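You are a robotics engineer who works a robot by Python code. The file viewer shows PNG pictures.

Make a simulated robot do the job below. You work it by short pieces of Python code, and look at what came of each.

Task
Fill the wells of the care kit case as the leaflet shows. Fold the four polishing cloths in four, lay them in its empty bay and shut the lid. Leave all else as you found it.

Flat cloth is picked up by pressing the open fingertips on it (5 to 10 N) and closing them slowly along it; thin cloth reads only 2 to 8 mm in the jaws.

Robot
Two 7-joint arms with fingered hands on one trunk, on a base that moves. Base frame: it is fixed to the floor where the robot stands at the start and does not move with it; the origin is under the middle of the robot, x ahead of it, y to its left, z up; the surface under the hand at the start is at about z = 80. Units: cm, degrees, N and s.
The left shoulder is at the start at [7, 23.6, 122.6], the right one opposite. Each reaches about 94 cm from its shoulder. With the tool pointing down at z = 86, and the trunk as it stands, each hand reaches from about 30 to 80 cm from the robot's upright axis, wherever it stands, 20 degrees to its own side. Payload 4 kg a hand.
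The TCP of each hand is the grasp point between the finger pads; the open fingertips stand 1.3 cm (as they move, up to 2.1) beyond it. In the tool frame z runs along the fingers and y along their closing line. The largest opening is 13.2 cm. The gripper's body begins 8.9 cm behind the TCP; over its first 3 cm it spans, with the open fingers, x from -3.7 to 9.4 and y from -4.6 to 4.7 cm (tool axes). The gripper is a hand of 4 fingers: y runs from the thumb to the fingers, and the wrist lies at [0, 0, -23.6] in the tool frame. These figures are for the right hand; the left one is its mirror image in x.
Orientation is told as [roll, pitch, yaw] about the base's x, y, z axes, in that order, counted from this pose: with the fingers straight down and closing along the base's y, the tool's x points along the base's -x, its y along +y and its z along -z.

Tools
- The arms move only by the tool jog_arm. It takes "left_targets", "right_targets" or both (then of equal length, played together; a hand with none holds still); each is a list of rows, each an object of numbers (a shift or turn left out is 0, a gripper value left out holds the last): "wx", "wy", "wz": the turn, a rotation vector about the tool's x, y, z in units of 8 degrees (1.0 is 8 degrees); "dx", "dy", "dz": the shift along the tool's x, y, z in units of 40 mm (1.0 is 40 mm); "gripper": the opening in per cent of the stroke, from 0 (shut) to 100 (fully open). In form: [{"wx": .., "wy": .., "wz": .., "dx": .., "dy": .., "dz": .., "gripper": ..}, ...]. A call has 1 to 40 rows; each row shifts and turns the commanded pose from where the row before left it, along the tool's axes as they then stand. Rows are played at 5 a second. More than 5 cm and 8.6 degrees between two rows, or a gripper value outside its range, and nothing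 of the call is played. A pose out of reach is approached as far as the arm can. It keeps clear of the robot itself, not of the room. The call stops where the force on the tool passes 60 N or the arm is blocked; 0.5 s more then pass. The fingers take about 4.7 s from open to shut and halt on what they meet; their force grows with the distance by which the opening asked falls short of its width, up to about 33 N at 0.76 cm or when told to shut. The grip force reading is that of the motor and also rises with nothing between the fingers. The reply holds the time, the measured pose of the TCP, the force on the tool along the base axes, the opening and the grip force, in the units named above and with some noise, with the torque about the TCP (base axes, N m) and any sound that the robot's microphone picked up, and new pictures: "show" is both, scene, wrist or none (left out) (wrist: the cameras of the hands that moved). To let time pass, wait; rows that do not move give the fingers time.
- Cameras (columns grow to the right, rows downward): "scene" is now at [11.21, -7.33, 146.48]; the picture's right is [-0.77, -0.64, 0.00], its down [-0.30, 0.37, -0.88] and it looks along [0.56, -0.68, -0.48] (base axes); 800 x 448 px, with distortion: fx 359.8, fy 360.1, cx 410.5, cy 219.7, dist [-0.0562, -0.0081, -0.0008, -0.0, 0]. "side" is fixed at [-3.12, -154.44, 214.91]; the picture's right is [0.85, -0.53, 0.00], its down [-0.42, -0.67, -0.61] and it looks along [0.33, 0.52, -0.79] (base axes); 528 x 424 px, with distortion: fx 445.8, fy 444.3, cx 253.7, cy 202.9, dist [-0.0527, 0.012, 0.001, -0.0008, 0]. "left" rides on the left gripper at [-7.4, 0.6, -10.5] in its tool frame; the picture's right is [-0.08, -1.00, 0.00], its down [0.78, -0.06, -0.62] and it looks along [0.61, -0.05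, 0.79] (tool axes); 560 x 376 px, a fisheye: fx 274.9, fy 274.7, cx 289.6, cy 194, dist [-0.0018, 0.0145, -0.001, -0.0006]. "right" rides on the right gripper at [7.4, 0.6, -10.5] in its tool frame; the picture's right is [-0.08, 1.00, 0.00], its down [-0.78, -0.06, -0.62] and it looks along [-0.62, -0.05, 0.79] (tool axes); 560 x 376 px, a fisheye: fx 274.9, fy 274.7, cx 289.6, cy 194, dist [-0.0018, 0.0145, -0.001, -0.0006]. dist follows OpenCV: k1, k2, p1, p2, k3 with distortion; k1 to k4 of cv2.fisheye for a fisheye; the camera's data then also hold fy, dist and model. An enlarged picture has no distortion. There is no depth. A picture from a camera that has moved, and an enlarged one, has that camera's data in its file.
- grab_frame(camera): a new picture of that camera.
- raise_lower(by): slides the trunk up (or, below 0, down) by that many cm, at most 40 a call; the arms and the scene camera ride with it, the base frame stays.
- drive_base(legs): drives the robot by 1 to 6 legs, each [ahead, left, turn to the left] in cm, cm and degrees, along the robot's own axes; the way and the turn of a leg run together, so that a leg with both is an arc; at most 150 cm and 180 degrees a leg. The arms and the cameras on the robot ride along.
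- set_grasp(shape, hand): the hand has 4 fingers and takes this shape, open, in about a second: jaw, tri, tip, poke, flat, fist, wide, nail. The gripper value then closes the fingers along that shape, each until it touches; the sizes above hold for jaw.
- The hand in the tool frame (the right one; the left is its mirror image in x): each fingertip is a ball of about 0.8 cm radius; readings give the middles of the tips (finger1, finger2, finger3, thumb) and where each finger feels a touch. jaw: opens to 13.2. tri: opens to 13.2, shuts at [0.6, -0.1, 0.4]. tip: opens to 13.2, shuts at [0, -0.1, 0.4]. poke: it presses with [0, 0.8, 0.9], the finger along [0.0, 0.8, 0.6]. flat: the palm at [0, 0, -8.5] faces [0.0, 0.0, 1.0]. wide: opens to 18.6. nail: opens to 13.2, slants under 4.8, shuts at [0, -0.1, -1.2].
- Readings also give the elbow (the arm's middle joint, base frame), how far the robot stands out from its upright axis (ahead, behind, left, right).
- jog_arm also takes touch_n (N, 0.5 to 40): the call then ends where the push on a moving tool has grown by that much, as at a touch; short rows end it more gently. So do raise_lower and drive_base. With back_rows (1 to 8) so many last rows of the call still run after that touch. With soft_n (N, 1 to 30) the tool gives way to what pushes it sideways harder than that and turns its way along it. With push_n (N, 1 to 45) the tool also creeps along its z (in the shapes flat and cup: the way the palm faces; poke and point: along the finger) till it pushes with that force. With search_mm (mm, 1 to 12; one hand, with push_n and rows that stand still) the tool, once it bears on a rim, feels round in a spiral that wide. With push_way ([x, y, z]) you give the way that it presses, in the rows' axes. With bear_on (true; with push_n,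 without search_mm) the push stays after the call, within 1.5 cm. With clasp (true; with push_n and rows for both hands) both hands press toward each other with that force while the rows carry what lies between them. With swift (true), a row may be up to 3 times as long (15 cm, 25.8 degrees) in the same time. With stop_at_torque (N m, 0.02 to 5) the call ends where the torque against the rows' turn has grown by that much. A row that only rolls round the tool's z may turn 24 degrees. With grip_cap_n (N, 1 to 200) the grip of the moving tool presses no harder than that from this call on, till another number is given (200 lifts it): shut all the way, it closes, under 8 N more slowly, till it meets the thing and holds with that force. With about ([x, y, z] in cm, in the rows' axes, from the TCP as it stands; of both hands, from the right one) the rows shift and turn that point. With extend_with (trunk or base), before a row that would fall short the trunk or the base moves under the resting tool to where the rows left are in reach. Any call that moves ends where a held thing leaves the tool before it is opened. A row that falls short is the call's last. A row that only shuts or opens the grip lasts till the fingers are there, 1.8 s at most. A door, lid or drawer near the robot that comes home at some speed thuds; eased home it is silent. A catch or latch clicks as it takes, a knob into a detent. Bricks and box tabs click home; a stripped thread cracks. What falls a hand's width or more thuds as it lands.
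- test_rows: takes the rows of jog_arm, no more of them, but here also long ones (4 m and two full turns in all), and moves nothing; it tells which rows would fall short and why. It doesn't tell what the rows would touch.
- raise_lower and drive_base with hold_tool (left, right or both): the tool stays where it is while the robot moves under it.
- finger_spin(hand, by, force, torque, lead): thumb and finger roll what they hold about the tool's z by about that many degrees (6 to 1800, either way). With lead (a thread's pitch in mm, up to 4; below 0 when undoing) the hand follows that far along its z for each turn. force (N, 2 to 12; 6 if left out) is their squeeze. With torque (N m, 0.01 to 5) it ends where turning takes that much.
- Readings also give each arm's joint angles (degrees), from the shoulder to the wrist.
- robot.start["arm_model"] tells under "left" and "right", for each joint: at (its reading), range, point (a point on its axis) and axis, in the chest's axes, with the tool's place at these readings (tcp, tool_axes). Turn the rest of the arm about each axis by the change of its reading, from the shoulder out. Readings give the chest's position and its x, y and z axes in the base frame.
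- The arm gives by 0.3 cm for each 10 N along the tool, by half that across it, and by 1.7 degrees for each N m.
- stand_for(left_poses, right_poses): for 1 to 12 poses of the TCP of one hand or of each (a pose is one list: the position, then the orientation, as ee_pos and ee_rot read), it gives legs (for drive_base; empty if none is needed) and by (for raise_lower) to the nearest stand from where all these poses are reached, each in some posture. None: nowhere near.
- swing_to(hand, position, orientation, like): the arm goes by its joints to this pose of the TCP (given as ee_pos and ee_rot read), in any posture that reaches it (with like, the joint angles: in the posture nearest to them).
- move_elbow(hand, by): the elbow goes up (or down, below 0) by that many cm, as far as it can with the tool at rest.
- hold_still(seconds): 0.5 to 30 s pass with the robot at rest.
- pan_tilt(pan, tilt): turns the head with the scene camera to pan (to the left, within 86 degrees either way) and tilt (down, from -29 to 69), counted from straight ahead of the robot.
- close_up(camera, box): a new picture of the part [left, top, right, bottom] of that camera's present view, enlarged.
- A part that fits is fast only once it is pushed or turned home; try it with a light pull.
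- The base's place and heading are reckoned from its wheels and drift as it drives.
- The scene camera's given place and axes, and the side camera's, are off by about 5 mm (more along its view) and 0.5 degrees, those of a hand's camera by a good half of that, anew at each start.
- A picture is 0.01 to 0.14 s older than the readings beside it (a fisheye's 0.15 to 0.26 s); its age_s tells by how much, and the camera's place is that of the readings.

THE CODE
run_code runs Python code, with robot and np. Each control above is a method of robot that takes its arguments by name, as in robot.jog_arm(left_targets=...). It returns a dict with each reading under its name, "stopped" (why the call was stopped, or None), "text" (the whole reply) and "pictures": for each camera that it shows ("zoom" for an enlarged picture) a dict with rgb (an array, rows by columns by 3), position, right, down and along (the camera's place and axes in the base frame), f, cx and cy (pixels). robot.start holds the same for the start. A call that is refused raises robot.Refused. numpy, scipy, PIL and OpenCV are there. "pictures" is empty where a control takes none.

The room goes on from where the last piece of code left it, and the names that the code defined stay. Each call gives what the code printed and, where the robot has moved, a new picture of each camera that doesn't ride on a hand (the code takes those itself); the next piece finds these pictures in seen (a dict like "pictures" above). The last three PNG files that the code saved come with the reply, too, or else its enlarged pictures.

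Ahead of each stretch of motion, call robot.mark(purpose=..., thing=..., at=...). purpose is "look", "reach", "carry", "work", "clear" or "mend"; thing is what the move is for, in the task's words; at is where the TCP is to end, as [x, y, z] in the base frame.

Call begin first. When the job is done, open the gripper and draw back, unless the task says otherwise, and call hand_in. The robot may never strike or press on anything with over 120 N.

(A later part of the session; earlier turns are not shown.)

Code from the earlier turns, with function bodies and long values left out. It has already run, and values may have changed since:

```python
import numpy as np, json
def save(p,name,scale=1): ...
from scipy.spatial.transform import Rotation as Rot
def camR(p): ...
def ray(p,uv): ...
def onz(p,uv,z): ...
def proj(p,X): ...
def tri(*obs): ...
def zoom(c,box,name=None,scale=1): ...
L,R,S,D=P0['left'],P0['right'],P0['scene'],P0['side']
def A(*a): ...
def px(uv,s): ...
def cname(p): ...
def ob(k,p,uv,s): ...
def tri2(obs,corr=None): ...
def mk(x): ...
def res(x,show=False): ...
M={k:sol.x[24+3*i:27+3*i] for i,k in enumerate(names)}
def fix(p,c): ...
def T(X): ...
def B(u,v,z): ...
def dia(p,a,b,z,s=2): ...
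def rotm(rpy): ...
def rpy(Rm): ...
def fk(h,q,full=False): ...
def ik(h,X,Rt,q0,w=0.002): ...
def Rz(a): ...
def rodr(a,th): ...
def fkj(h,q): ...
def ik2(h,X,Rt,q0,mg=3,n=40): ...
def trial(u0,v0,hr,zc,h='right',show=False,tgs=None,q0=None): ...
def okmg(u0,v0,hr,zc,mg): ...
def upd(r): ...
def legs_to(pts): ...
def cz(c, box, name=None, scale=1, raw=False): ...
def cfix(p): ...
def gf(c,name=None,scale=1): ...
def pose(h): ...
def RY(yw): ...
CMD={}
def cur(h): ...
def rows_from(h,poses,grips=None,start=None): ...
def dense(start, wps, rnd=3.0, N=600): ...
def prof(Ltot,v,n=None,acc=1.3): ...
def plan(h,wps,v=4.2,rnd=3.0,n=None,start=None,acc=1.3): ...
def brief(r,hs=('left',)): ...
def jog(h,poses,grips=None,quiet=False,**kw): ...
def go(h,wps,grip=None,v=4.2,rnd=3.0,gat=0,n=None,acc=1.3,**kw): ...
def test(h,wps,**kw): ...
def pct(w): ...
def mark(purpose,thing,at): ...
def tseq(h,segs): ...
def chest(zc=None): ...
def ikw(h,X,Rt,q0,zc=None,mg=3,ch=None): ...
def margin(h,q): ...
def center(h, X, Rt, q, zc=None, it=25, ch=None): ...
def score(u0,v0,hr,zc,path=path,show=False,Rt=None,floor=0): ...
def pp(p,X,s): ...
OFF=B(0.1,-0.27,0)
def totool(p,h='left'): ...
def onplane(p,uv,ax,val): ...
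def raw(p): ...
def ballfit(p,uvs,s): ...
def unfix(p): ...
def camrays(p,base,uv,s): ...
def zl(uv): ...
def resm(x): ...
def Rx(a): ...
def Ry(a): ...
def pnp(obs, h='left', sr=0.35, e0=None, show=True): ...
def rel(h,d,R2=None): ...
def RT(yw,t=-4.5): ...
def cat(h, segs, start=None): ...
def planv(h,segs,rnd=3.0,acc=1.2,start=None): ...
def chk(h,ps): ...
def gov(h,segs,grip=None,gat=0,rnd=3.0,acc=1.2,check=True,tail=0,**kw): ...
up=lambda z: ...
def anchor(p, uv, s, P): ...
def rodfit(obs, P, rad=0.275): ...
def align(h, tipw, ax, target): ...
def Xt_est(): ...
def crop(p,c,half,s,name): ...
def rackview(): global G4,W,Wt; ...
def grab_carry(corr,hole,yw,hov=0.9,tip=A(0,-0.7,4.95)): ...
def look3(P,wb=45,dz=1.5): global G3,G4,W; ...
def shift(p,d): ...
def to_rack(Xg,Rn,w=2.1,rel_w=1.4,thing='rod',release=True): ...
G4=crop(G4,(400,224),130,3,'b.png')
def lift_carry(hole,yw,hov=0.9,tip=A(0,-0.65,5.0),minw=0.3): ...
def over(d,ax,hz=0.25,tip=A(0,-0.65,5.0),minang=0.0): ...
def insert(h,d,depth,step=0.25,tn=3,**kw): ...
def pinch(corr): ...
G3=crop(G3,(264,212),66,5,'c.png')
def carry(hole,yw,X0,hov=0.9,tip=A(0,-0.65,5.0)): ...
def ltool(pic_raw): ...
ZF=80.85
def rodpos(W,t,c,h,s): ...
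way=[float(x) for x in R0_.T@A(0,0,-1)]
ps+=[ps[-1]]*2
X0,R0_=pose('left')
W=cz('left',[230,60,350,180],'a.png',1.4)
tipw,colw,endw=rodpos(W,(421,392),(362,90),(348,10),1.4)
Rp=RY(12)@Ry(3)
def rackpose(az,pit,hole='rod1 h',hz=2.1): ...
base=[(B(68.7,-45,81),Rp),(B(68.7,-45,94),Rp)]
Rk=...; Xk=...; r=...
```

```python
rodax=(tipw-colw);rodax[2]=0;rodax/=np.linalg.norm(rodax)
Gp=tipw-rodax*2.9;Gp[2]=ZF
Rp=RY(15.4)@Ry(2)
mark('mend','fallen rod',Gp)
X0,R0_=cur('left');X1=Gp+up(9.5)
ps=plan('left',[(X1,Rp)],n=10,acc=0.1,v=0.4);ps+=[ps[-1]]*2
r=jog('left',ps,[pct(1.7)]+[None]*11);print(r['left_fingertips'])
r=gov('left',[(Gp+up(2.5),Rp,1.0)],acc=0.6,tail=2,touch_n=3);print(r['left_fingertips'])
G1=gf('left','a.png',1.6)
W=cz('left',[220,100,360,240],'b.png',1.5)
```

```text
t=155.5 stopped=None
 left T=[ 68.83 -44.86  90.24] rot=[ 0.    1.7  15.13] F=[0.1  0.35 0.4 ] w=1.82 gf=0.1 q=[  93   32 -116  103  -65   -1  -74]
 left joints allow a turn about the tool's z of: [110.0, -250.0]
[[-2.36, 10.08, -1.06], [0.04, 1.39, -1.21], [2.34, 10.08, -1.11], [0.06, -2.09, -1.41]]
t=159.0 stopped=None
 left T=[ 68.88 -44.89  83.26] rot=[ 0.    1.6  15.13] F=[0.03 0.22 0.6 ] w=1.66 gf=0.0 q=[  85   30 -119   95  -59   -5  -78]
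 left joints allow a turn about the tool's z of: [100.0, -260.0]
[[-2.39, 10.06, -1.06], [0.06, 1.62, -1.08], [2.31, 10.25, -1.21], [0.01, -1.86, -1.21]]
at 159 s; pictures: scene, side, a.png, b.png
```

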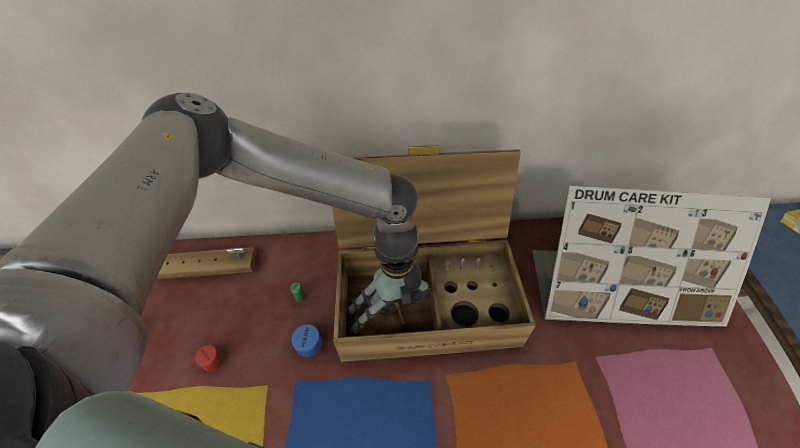

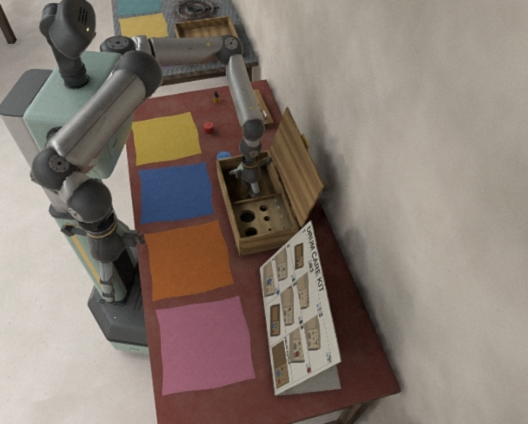

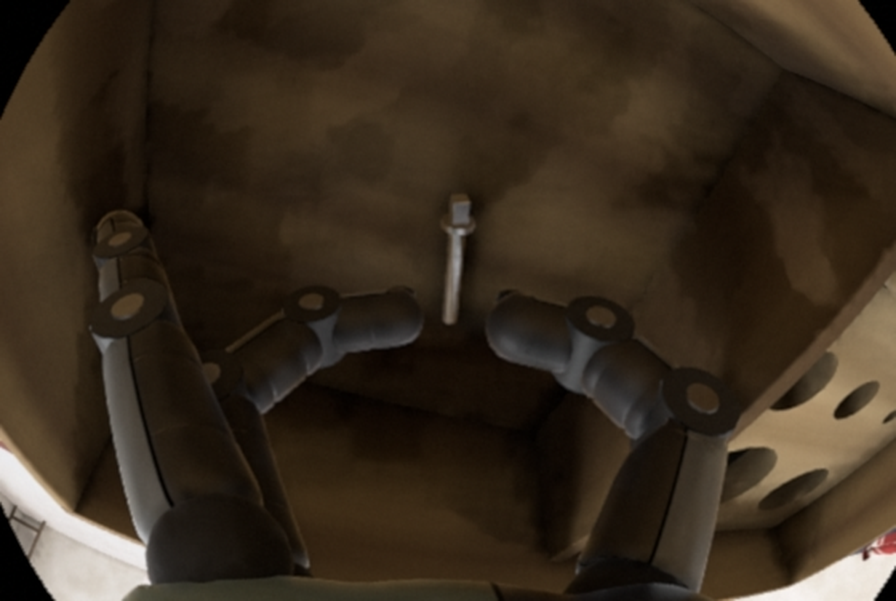

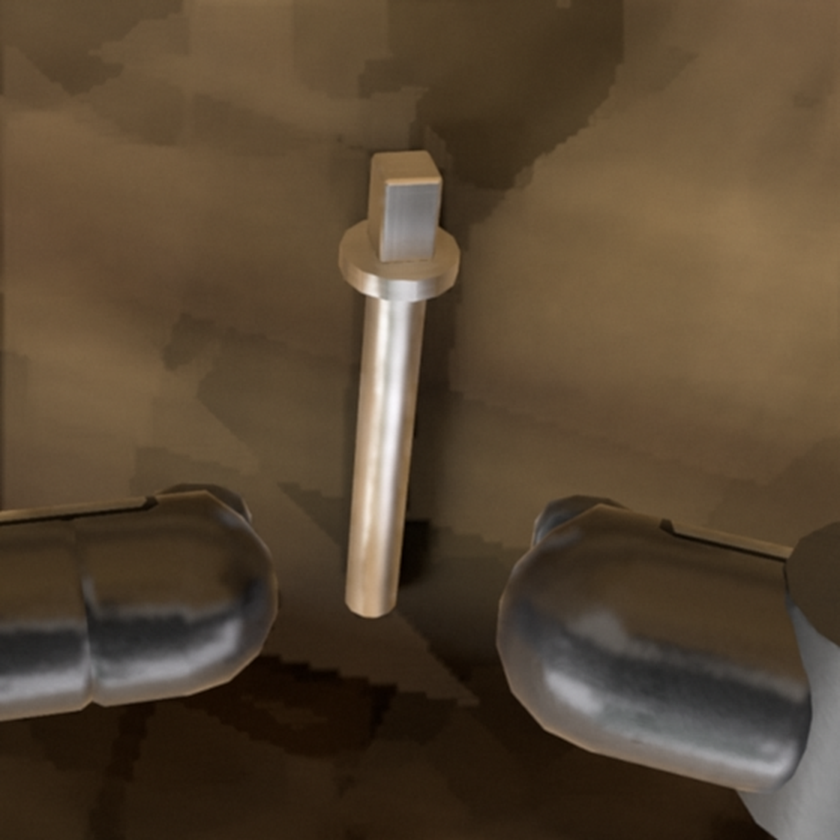

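```python
tipw,colw,endw=rodpos(W,(371,598),(399,262),(406,168),1.5)
rodax=(tipw-colw);rodax[2]=0;rodax/=np.linalg.norm(rodax)
Gp=tipw-rodax*2.9;X,Rm=pose('left');Xc,Rc=cur('left');Rn=Rc@Rx(-1.2)
mid=X+Rm@A(0,-0.1,-0.6);dl=Gp-mid;print(T(dl))
X1=Xc+A(dl[0],dl[1],0)
r=gov('left',[(X1-up(2.0),Rn,0.7),(X1-up(3.3),Rn,0.2)],rnd=0.3,acc=0.5,touch_n=2.0,check=False)
X0,R0_=pose('left');CMD.pop('left',None)
r=jog('left',[(X0,R0_)]*8,[None,None,None,0,0,0,0,0],grip_cap_n=5,push_n=3);print(r['left_fingertips'])
W=cz('left',[230,130,350,250],'b.png',1.4)
```

```text
tip [ 66.29 -45.63  81.14] collar [ 70.24 -44.56  81.38] end [ 71.11 -44.32  81.43] len 4.1 phi -15.2
[ 0.16  0.11 -2.72]
t=161.7 stopped=stopped in row 10 (left hand): the force on the tool changed by as much as was asked; the commanded pose now lies on the row's line, as far along as the tool got
 left T=[ 69.06 -44.77  80.6 ] rot=[ 1.2   1.9  15.13] F=[0.19 0.06 0.9 ] w=1.66 gf=0.1 q=[  82   28 -120   91  -58   -5  -80]
 left_touch: [-, -, -, [-0.03, -1.85, -0.31]]
 left joints allow a turn about the tool's z of: [100.0, -260.0]
 stopped in row 10 (left hand): the force on the tool changed by as much as was asked; the commanded pose now lies on the row's line, as far along as the tool got
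t=164.4 stopped=None
 left T=[ 68.99 -44.65  80.67] rot=[ 1.9   1.9  15.23] F=[-1.14  1.95  4.4 ] w=0.0 gf=4.7 q=[  82   27 -120   90  -58   -5  -80]
 left_touch: [[-2.33, 9.42, 0.11], [0.11, 0.04, -0.7], [2.3, 9.03, 0.28], [0.16, -0.36, -0.71]]
 left joints allow a turn about the tool's z of: [100.0, -260.0]
[[-2.24, 9.38, -0.54], [0.0, 0.57, -1.08], [2.38, 9.01, -0.32], [-0.02, -1.11, -1.28]]
at 164 s; pictures: scene, side, b.png
```

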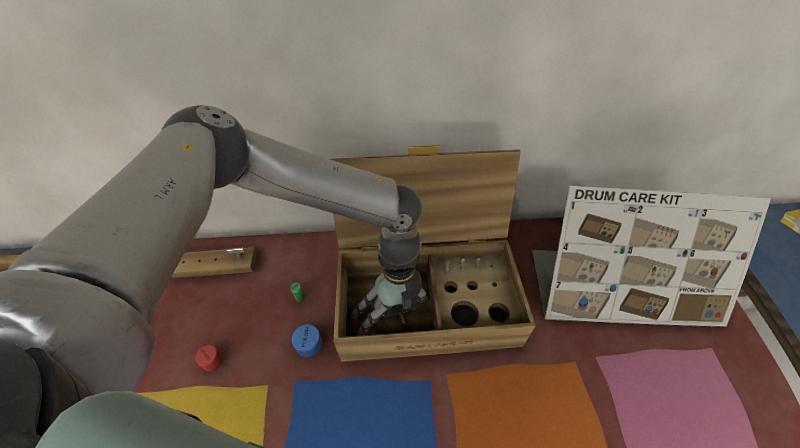

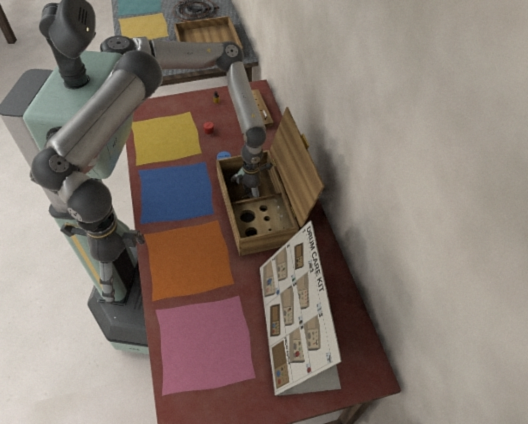

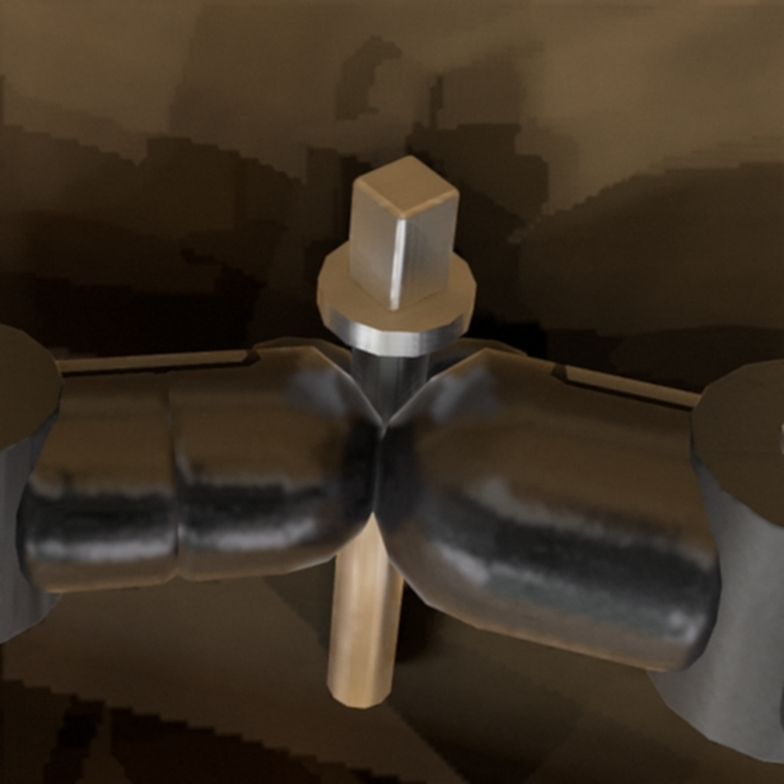

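```python
X0,R0_=pose('left');CMD.pop('left',None)
r=jog('left',[(X0+up(z),R0_) for z in (0.4,1.1,1.9,2.5,2.5,2.5)]);print(r['left_fingertips'])
W=cz('left',[230,130,350,250],'b.png',1.4)
Ga2=cz('scene',[360,270,450,345],'a.png',1.0)
```

```text
t=165.7 stopped=None
 left T=[ 68.97 -44.77  83.11] rot=[ 1.3   1.9  15.23] F=[ 0.   0.  -0.1] w=0.0 gf=4.6 q=[  85   29 -118   94  -60   -4  -78]
 left_touch: [-, [0.1, -0.01, -0.61], -, [0.11, -0.42, -0.55]]
 left joints allow a turn about the tool's z of: [100.0, -260.0]
[[-2.31, 8.77, -0.09], [0.0, 0.57, -1.08], [2.26, 8.28, 0.06], [-0.02, -1.11, -1.28]]
at 166 s; pictures: scene, side, b.png, a.png
```

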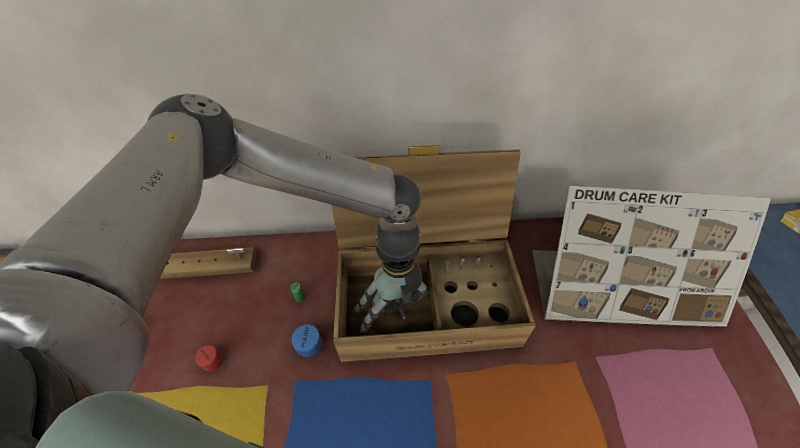

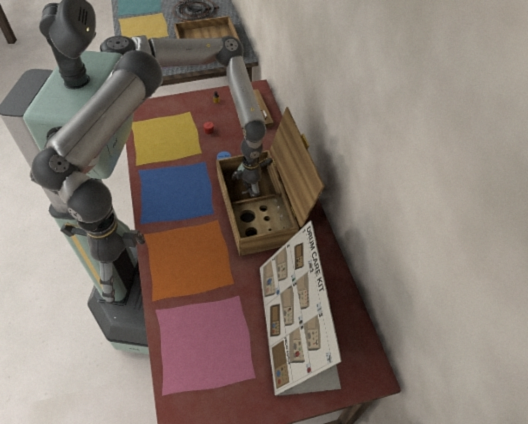

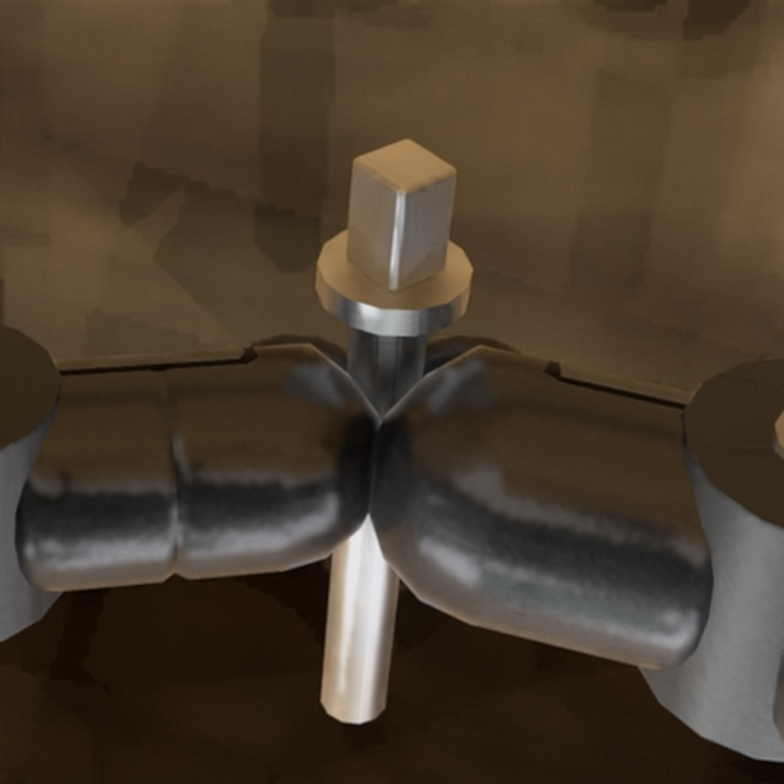

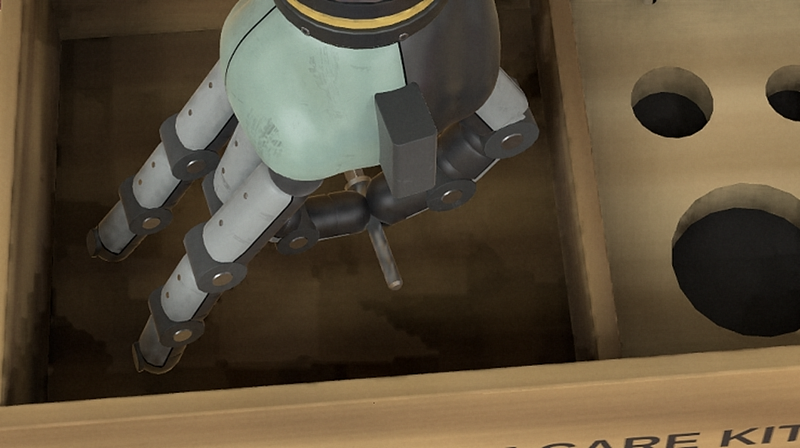

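```python
Wt=totool(W)
TIPN=onplane(Wt,px((354,700),1.4),2,-0.58);COLN=onplane(Wt,px((394,280),1.4),2,-0.58);print(TIPN,COLN,np.linalg.norm(TIPN-COLN))
ROFF=B(0.45,-0.62,-0.35)
def rackpose(az,pit,hz):
    Rk=RY(az)@Ry(-pit);return M['rod1 h']+ROFF+up(hz)-Rk@TIPN,Rk
X0,R0_=cur('left')
for az in (20,23,26):
    Xk,Rk=rackpose(az,83,2.0);Xe,_=rackpose(az,83,-1.0)
    segs=[(X0+up(10.5),R0_,2.0),(B(71,-30,96),RY(30)@Ry(-10),3),(B(78,-8,95),RY(41)@Ry(-50),3),(Xk+up(4),Rk,3),(Xk,Rk,1)]
    ps=planv('left',segs,rnd=[2,4,4,2],acc=0.7);print(az,len(ps),chk('left',ps+[(Xe,Rk)]))
    q,m=center('left',Xe,Rk,A(40,67,-123,68,51,-58,-152));c,Rc=chest();P=fkj('left',q)[2]@Rc.T+c
    print(q.round(0),'elbow',T(P[3]),'j5',T(P[4]),'j6',T(P[5]))
```

```text
[ 2.96 -0.27 -0.58] [-1.21 -0.25 -0.58] 4.164480658692817
34 rows: left hand would fall short: row 22 (row 22: joint 3 at its end (1 is at the shoulder); short by 0.7 cm and 1.0 degrees; another posture of the arm reaches the last pose; with extend_with the robot looks for a place from which the rows are in reach)
20 33 False
[  34.   64. -124.   58.   62.  -52. -153.] elbow [ 52.22   2.13 117.58] j5 [57.87  7.89 90.56] j6 [63.93  4.19 87.22]
34 rows: left hand would fall short: row 22 (row 22: joint 3 at its end (1 is at the shoulder); short by 0.6 cm and 1.0 degrees; another posture of the arm reaches the last pose; with extend_with the robot looks for a place from which the rows are in reach)
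23 33 False
[  36.   64. -125.   60.   60.  -56. -153.] elbow [ 52.68   1.94 117.85] j5 [58.39  6.85 90.68] j6 [64.35  3.1  87.23]
34 rows: left hand would fall short: row 23 (row 23: joint 3 at its end (1 is at the shoulder); short by 2.6 cm and 4.0 degrees; another posture of the arm reaches the last pose; with extend_with the robot looks for a place from which the rows are in reach)
26 33 False
[  37.   64. -125.   62.   58.  -59. -153.] elbow [ 53.01   1.79 118.04] j5 [58.92  5.8  90.76] j6 [64.82  2.02 87.23]
at 166 s; pictures: scene, side
```

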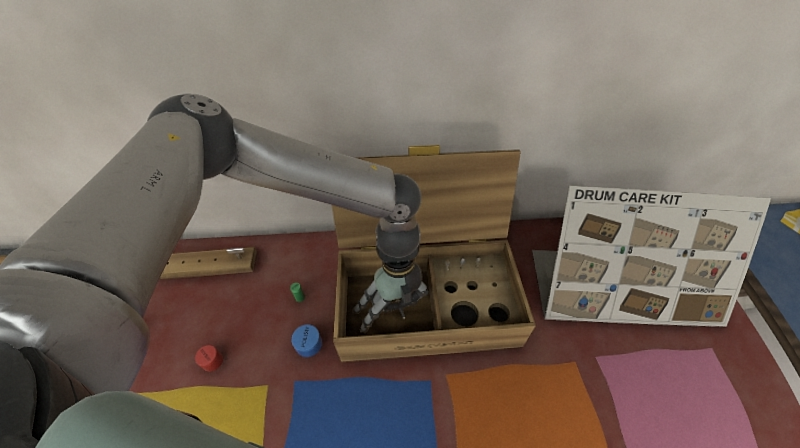

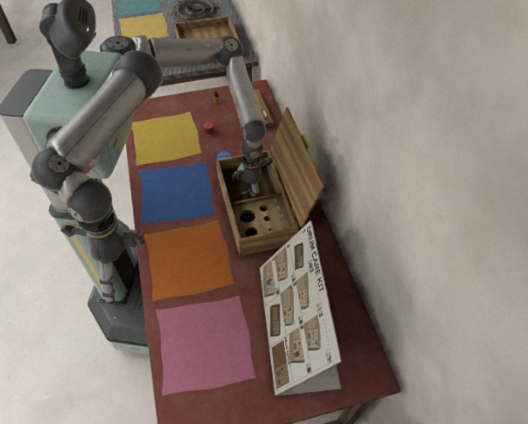

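```python
Xk,Rk=rackpose(24,83,2.0);Xe,_=rackpose(24,83,-1.0)
good=None
for mid in [(B(80,-5,94),RY(36)@Ry(-45)),(B(81,-3,93),RY(40)@Ry(-45)),(B(80,-6,93),RY(34)@Ry(-50)),(B(82,0,93),RY(42)@Ry(-45)),(B(79,-8,93),RY(35)@Ry(-42))]:
    segs=[(X0+up(10.5),R0_,2.0),(B(71,-30,95.5),RY(30)@Ry(-8),3),(mid[0],mid[1],3),(Xk+up(4),Rk,3),(Xk,Rk,1)]
    ps=planv('left',segs,rnd=[2,4,4,2],acc=0.7)
    if chk('left',ps+[(Xe,Rk)]): good=ps;break
if good:
    mark('mend','fallen rod',Xe)
    r=jog('left',good+[good[-1]]*2);print(r['left_fingertips'])
    def lookrack(P):
        global W,G4,G3
        W=cz('left',[215,130,365,300],'a.png',1.5)
        u=proj(gf('scene'),P+OFF+up(1.5));G4=cz('scene',[u[0]-45,u[1]-25,u[0]+45,u[1]+25],None);G4=crop(G4,(400,224),110,3,'b.png')
        u=proj(fix(D,'side'),P+up(1.5));G3=cz('side',[u[0]-40,u[1]-32,u[0]+40,u[1]+32],None);G3=crop(G3,(264,212),66,5,'c.png')
    lookrack(M['rod1 h'])
```

```text
t=173.8 stopped=None
 left T=[86.07 12.19 86.57] rot=[ -5.8  -82.6   29.53] F=[-0.35 -0.22  0.7 ] w=0.0 gf=4.4 q=[  42   67 -131   67   62  -57 -155]
 left_touch: [-, [0.04, -0.04, -0.55], -, [0.05, -0.34, -0.5]]
 left joints allow a turn about the tool's z of: [20.0, -360.0]
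[[-2.31, 8.77, -0.09], [0.0, 0.57, -1.08], [2.3, 8.28, 0.26], [0.05, -0.98, -1.28]]
at 174 s; pictures: scene, side, a.png, b.png, c.png
```

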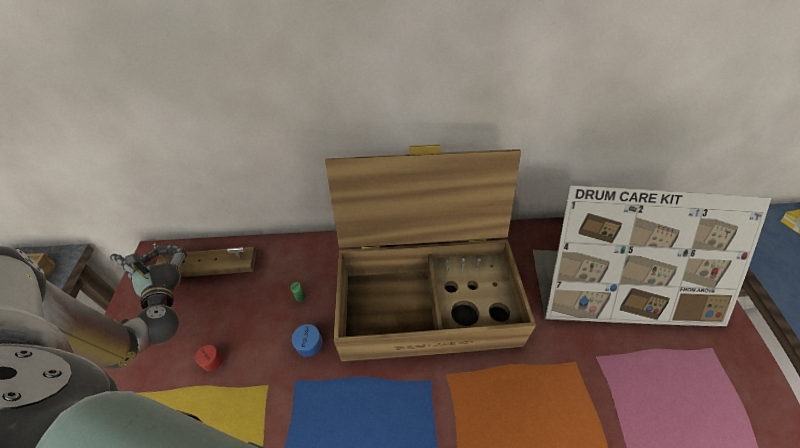

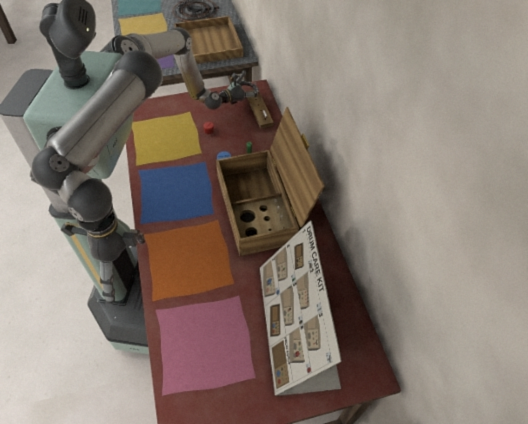

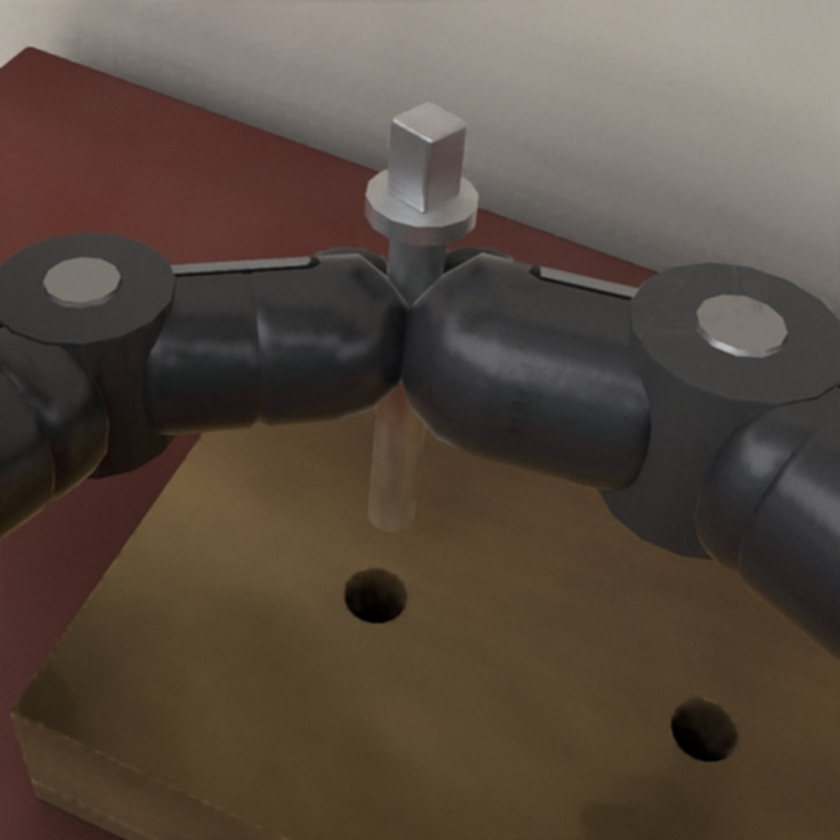

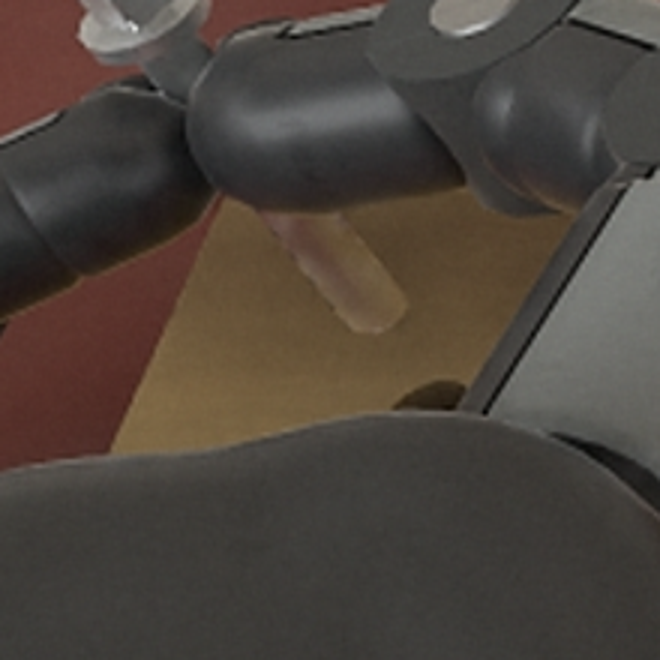

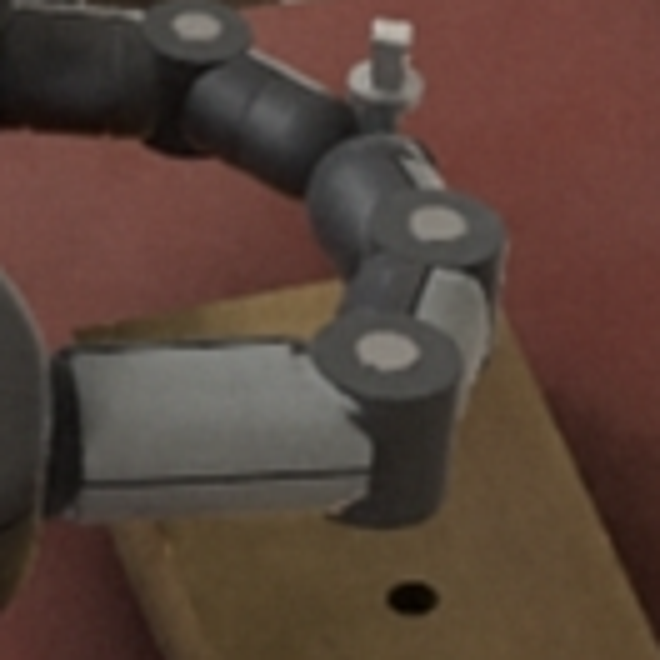

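```python
print(T(Xk),T(pose('left')[0]),np.degrees(Rot.from_matrix(pose('left')[1]@Rk.T).as_rotvec()))
Xt,Rt_=pnp([(W,(376,595),1.5,M['rod1 h']),(W,(704,729),1.5,M['rod2 h']),(W,(12,712),1.5,M['rack FL'])])
Wt=totool(W);TIPN=onplane(Wt,px((392,515),1.5),2,-0.58);COLN=onplane(Wt,px((422,206),1.5),2,-0.58);print(TIPN,COLN)
print('tip-hole',T(Xt+Rt_@TIPN-M['rod1 h']),'axis',T(Rt_@(COLN-TIPN))/4.16)
# cross-check in the fixed views
top=Xt+Rt_@(COLN+(COLN-TIPN)/4.16*0.9)
print('side top',pp(G3,top,5),(393,32),'holes',pp(G3,M['rod2 h'],5),pp(G3,M['rod3 h'],5))
print('head tip',pp(G4,Xt+Rt_@TIPN+OFF,3),(378,308),'hole',pp(G4,M['rod1 h']+OFF,3))
```

```text
[85.93 12.26 87.34] [86.07 12.19 86.57] [-0.78  0.28 -0.22]
true-told [-0.2   0.78  0.46] rot [ 0.08  0.06 -0.19] rms 0.39 sd [0.03 0.04 0.06]
[ 3.14 -0.26 -0.58] [-1.07 -0.25 -0.58]
tip-hole [0.36 0.05 1.17] axis [0.11 0.06 1.  ]
side top [390.   32.9] (393, 32) holes [410.  598.2] [491.4 778.6]
head tip [387.7 308.4] (378, 308) hole [439.6 405.8]
at 174 s; pictures: none, as the robot has not moved
```

```python
d=Xt+Rt_@TIPN-M['rod1 h']
Xc,Rc=cur('left')
r=gov('left',[(Xc-d+up(0.25)+B(-0.03,-0.01,0),Rc,0.5)],acc=0.4,tail=2,check=False)
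W=cz('left',[235,165,345,275],'a.png',1.5)
```

```text
t=174.8 stopped=None
 left T=[85.67 12.1  85.6 ] rot=[ -6.   -82.6   29.63] F=[-0.1  -0.35  0.4 ] w=0.0 gf=5.0 q=[  41   66 -130   65   62  -58 -154]
 left_touch: [-, [-0.03, -0.04, -0.66], -, [0.05, -0.38, -0.61]]
 left joints allow a turn about the tool's z of: [20.0, -360.0]
at 175 s; pictures: scene, side, a.png
```

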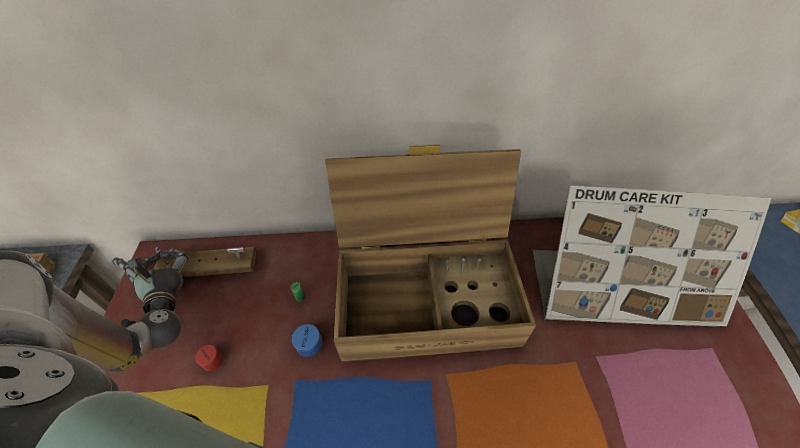

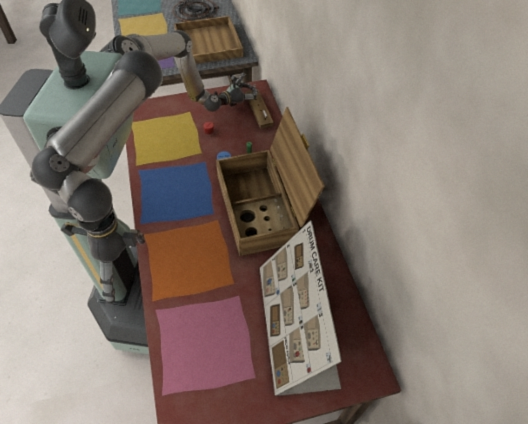

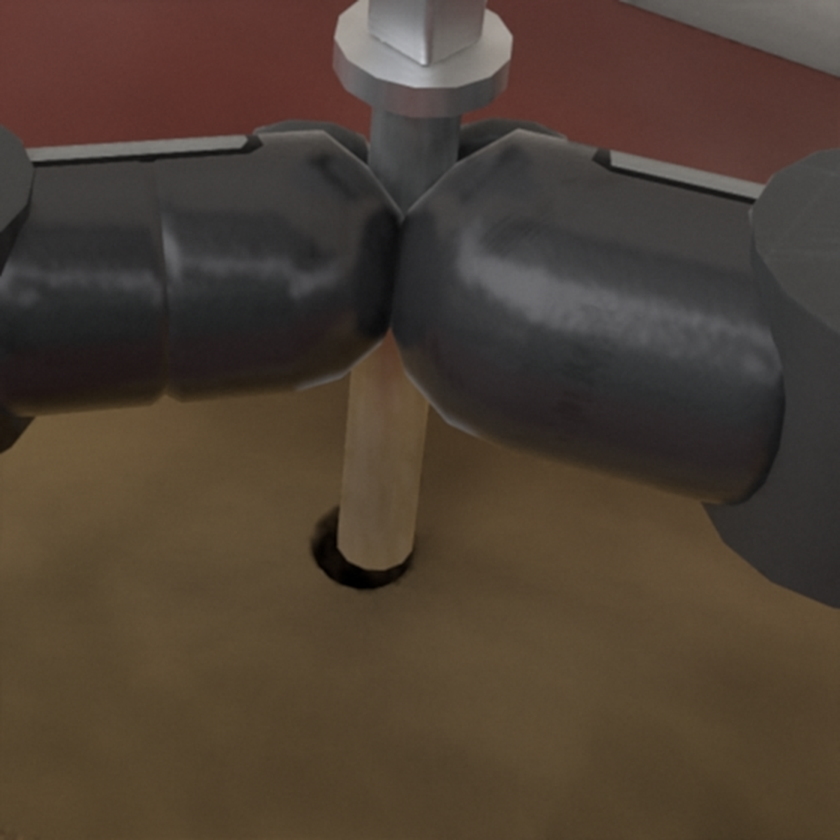

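```python
u=proj(fix(D,'side'),M['rod1 h']+up(1.5));G3=cz('side',[u[0]-40,u[1]-32,u[0]+40,u[1]+32],None);G3=crop(G3,(264,212),66,5,'c.png')
W2=cz('left',[215,130,365,300],'a.png',1.5)
```

```text
at 175 s; pictures: c.png, a.png
```

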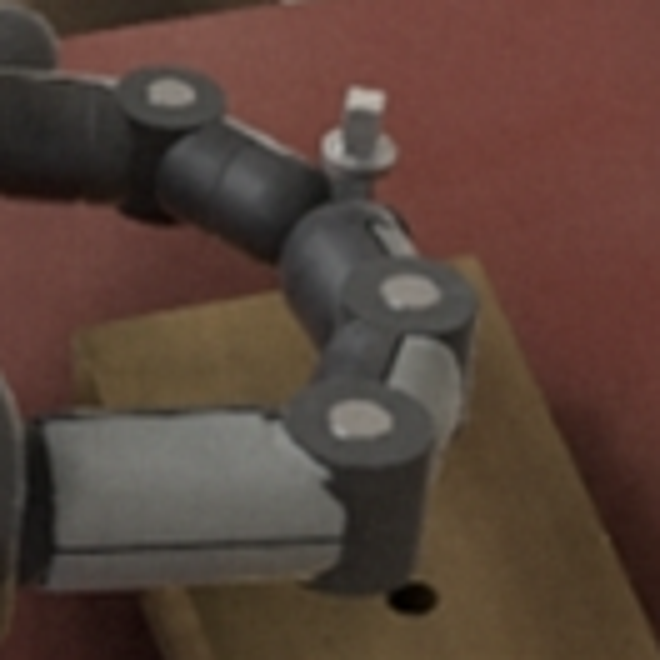

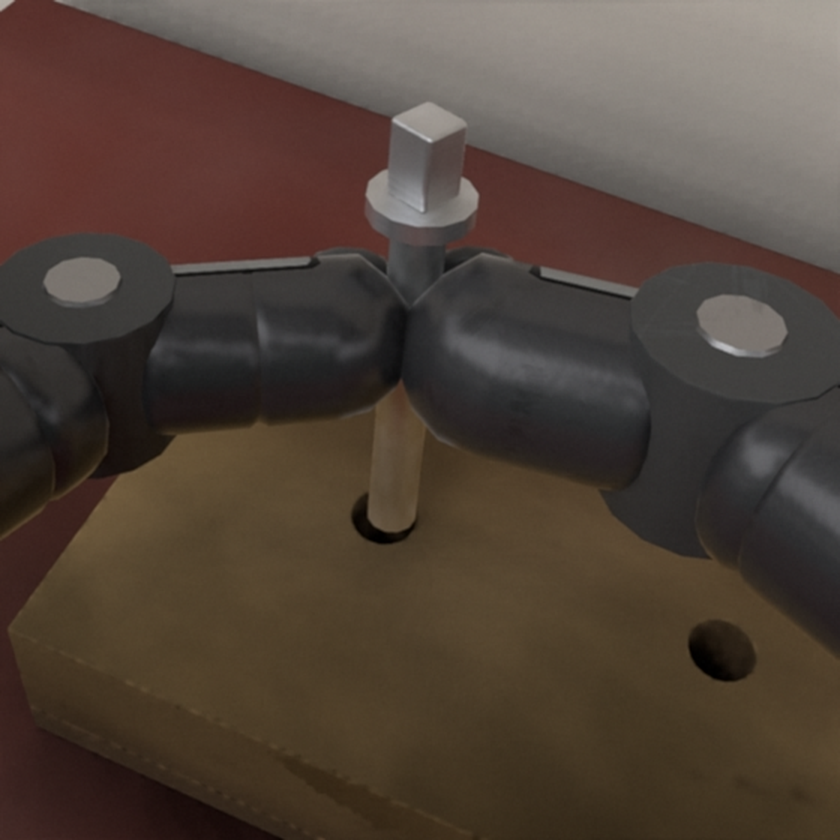

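```python
Xt,Rt_=pnp([(W2,(383,517),1.5,M['rod1 h']),(W2,(722,650),1.5,M['rod2 h']),(W2,(9,629),1.5,M['rack FL'])])
d=Xt+Rt_@TIPN-M['rod1 h'];top=Xt+Rt_@(COLN+(COLN-TIPN)/4.16*0.9)
print('tip-hole',T(d),'side top',pp(G3,top,5)-pp(G3,M['rod2 h'],5),A(366,100)-A(413,599))
if np.hypot(d[0],d[1])<0.25:
    r=insert('left',d,1.1,step=0.2,tn=2.5)
    W2=cz('left',[215,130,365,300],'a.png',1.2)
```

```text
true-told [-0.19  0.71  0.45] rot [ 0.1   0.06 -0.19] rms 0.36 sd [0.03 0.04 0.06]
tip-hole [-0.04 -0.1   0.19] side top [ -45.6 -495.8] [ -47. -499.]
t=176.7 stopped=None
 left T=[85.74 12.22 84.4 ] rot=[ -6.2  -82.6   29.83] F=[-0.48 -0.15  0.7 ] w=0.0 gf=5.2 q=[  39   64 -130   62   60  -58 -151]
 left_touch: [-, [-0.01, -0.03, -0.51], -, [-0.16, -0.38, -0.4]]
 left joints allow a turn about the tool's z of: [30.0, -360.0]
depth reached 1.01
at 177 s; pictures: scene, side, a.png
```

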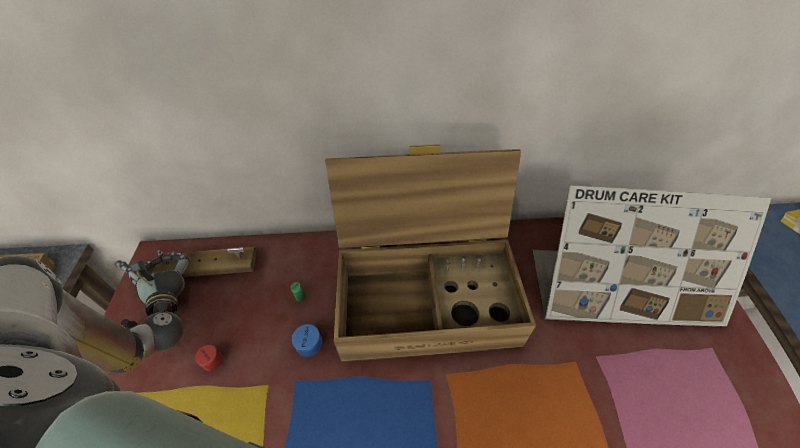

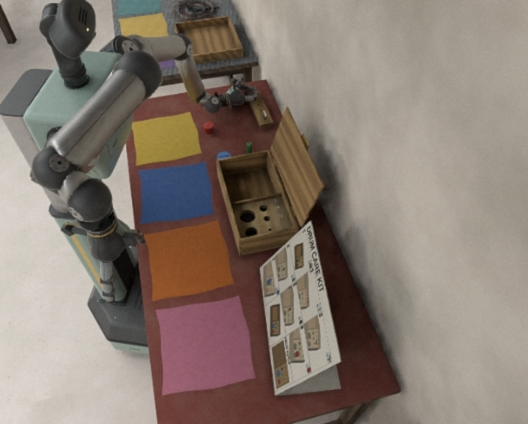

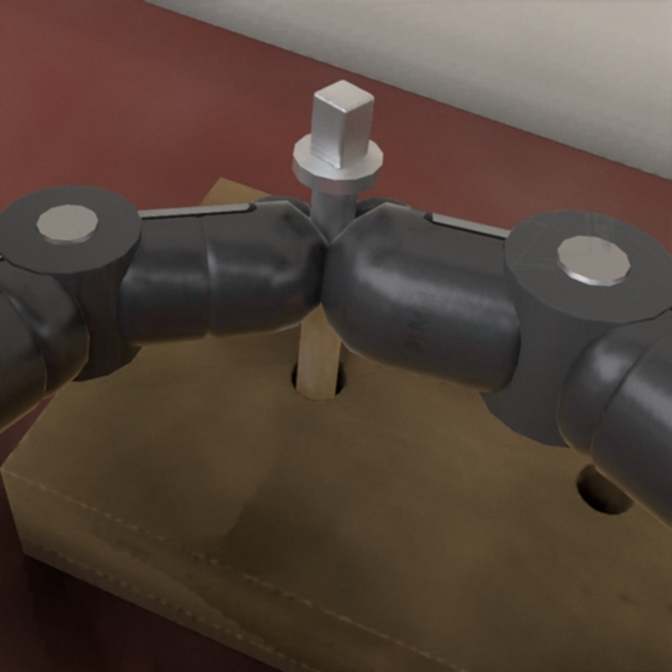

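```python
X0,R0_=cur('left')
mark('mend','fallen rod',M['rod1 top']+ROFF)
r=jog('left',[(X0,R0_)]*3,[pct(0.9),pct(1.6),pct(2.4)],quiet=True)
W2=cz('left',[215,130,365,300],'a.png',1.2)
X0,R0_=pose('left');CMD.pop('left',None)
back=X0-R0_@A(0,0,1.5)+up(2.5)
Xh=M['rod1 top']+ROFF+B(-2.5,-1.5,6)
for mid in [(B(82,6,92),RY(40)@Ry(-50)),(B(82,2,92),RY(42)@Ry(-45)),(B(83,8,92),RY(38)@Ry(-45)),(B(81,-3,93),RY(40)@Ry(-45))]:
    ps=planv('left',[(back,R0_,1.5),(mid[0],mid[1],4),(Xh,RT(72),4)],rnd=[1,3])
    if chk('left',ps): print('ok',T(mid[0]),len(ps));break
```

```text
ok [82.  6. 92.] 18
at 179 s; pictures: scene, side, a.png
```

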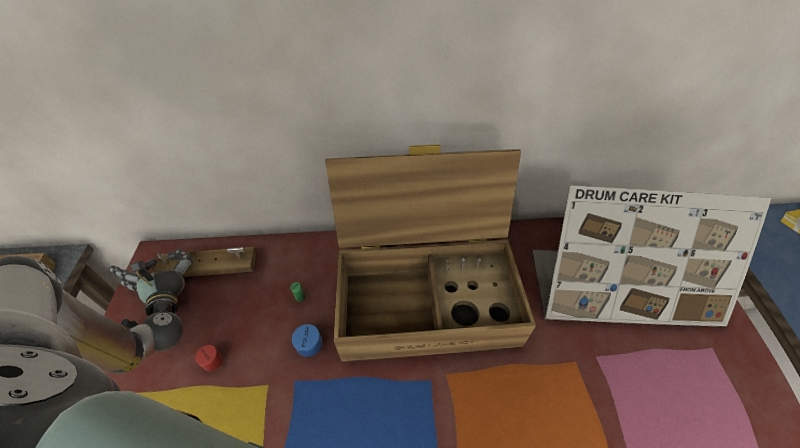

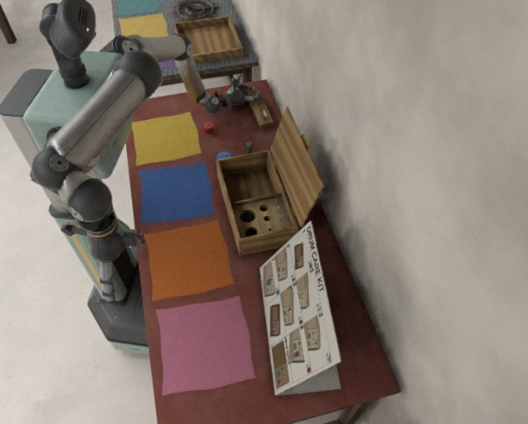

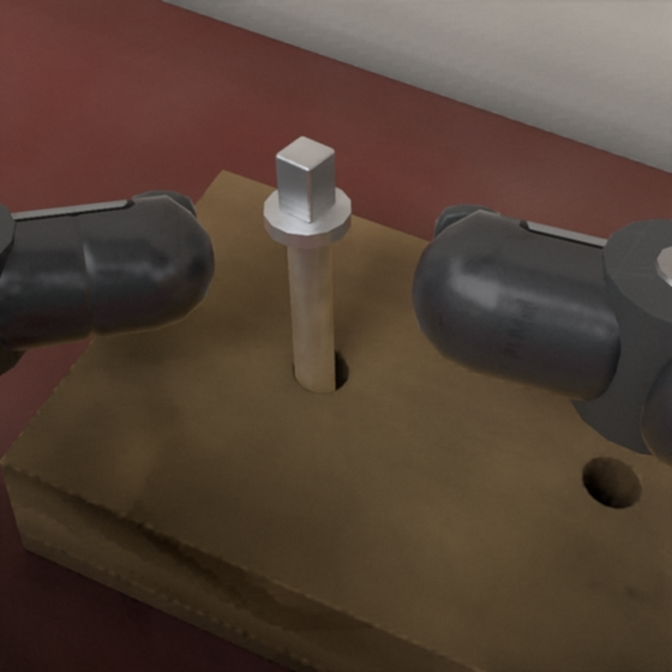

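```python
r=jog('left',ps)
r=upd(robot.set_grasp(shape='tip',hand='left'))
Xg=B(85.05,11.75,88.2)
p2=plan('left',[(Xg,RT(72))],n=9,acc=0.2,v=0.6);p2+=[p2[-1]]*3
r=jog('left',p2,[pct(2.1)]+[None]*11);print(r['left_fingertips'])
W=cz('left',[215,70,365,230],'a.png',1.6);Wt=totool(W)
u=proj(fix(D,'side'),M['rod1 top']);G3=cz('side',[u[0]-40,u[1]-32,u[0]+40,u[1]+32],None);G3=crop(G3,(264,212),66,5,'c.png')
u=proj(gf('scene'),M['rod1 top']+OFF);G4=cz('scene',[u[0]-37,u[1]-21,u[0]+37,u[1]+21],None);G4=crop(G4,(400,224),110,3,'b.png')
```

```text
t=183.0 stopped=None
 left T=[82.62 10.07 91.96] rot=[ 4.4  -0.3  72.23] F=[-0.32  0.    0.5 ] w=2.37 gf=0.0 q=[  77   70  -95   42  -79    8 -113]
 left joints allow a turn about the tool's z of: [60.0, -290.0]
t=186.8 stopped=None
 left T=[85.01 11.66 88.18] rot=[ 4.4  -0.2  72.03] F=[-0.1  -0.03  0.5 ] w=2.34 gf=4.9 q=[  75   54 -128   16  -65   42 -111]
 left joints allow a turn about the tool's z of: [70.0, -280.0]
[[-2.25, 9.86, -0.87], [0.03, 1.6, 0.36], [2.24, 9.96, -1.02], [0.12, -2.22, 0.35]]
at 187 s; pictures: scene, side, a.png, c.png, b.png
```

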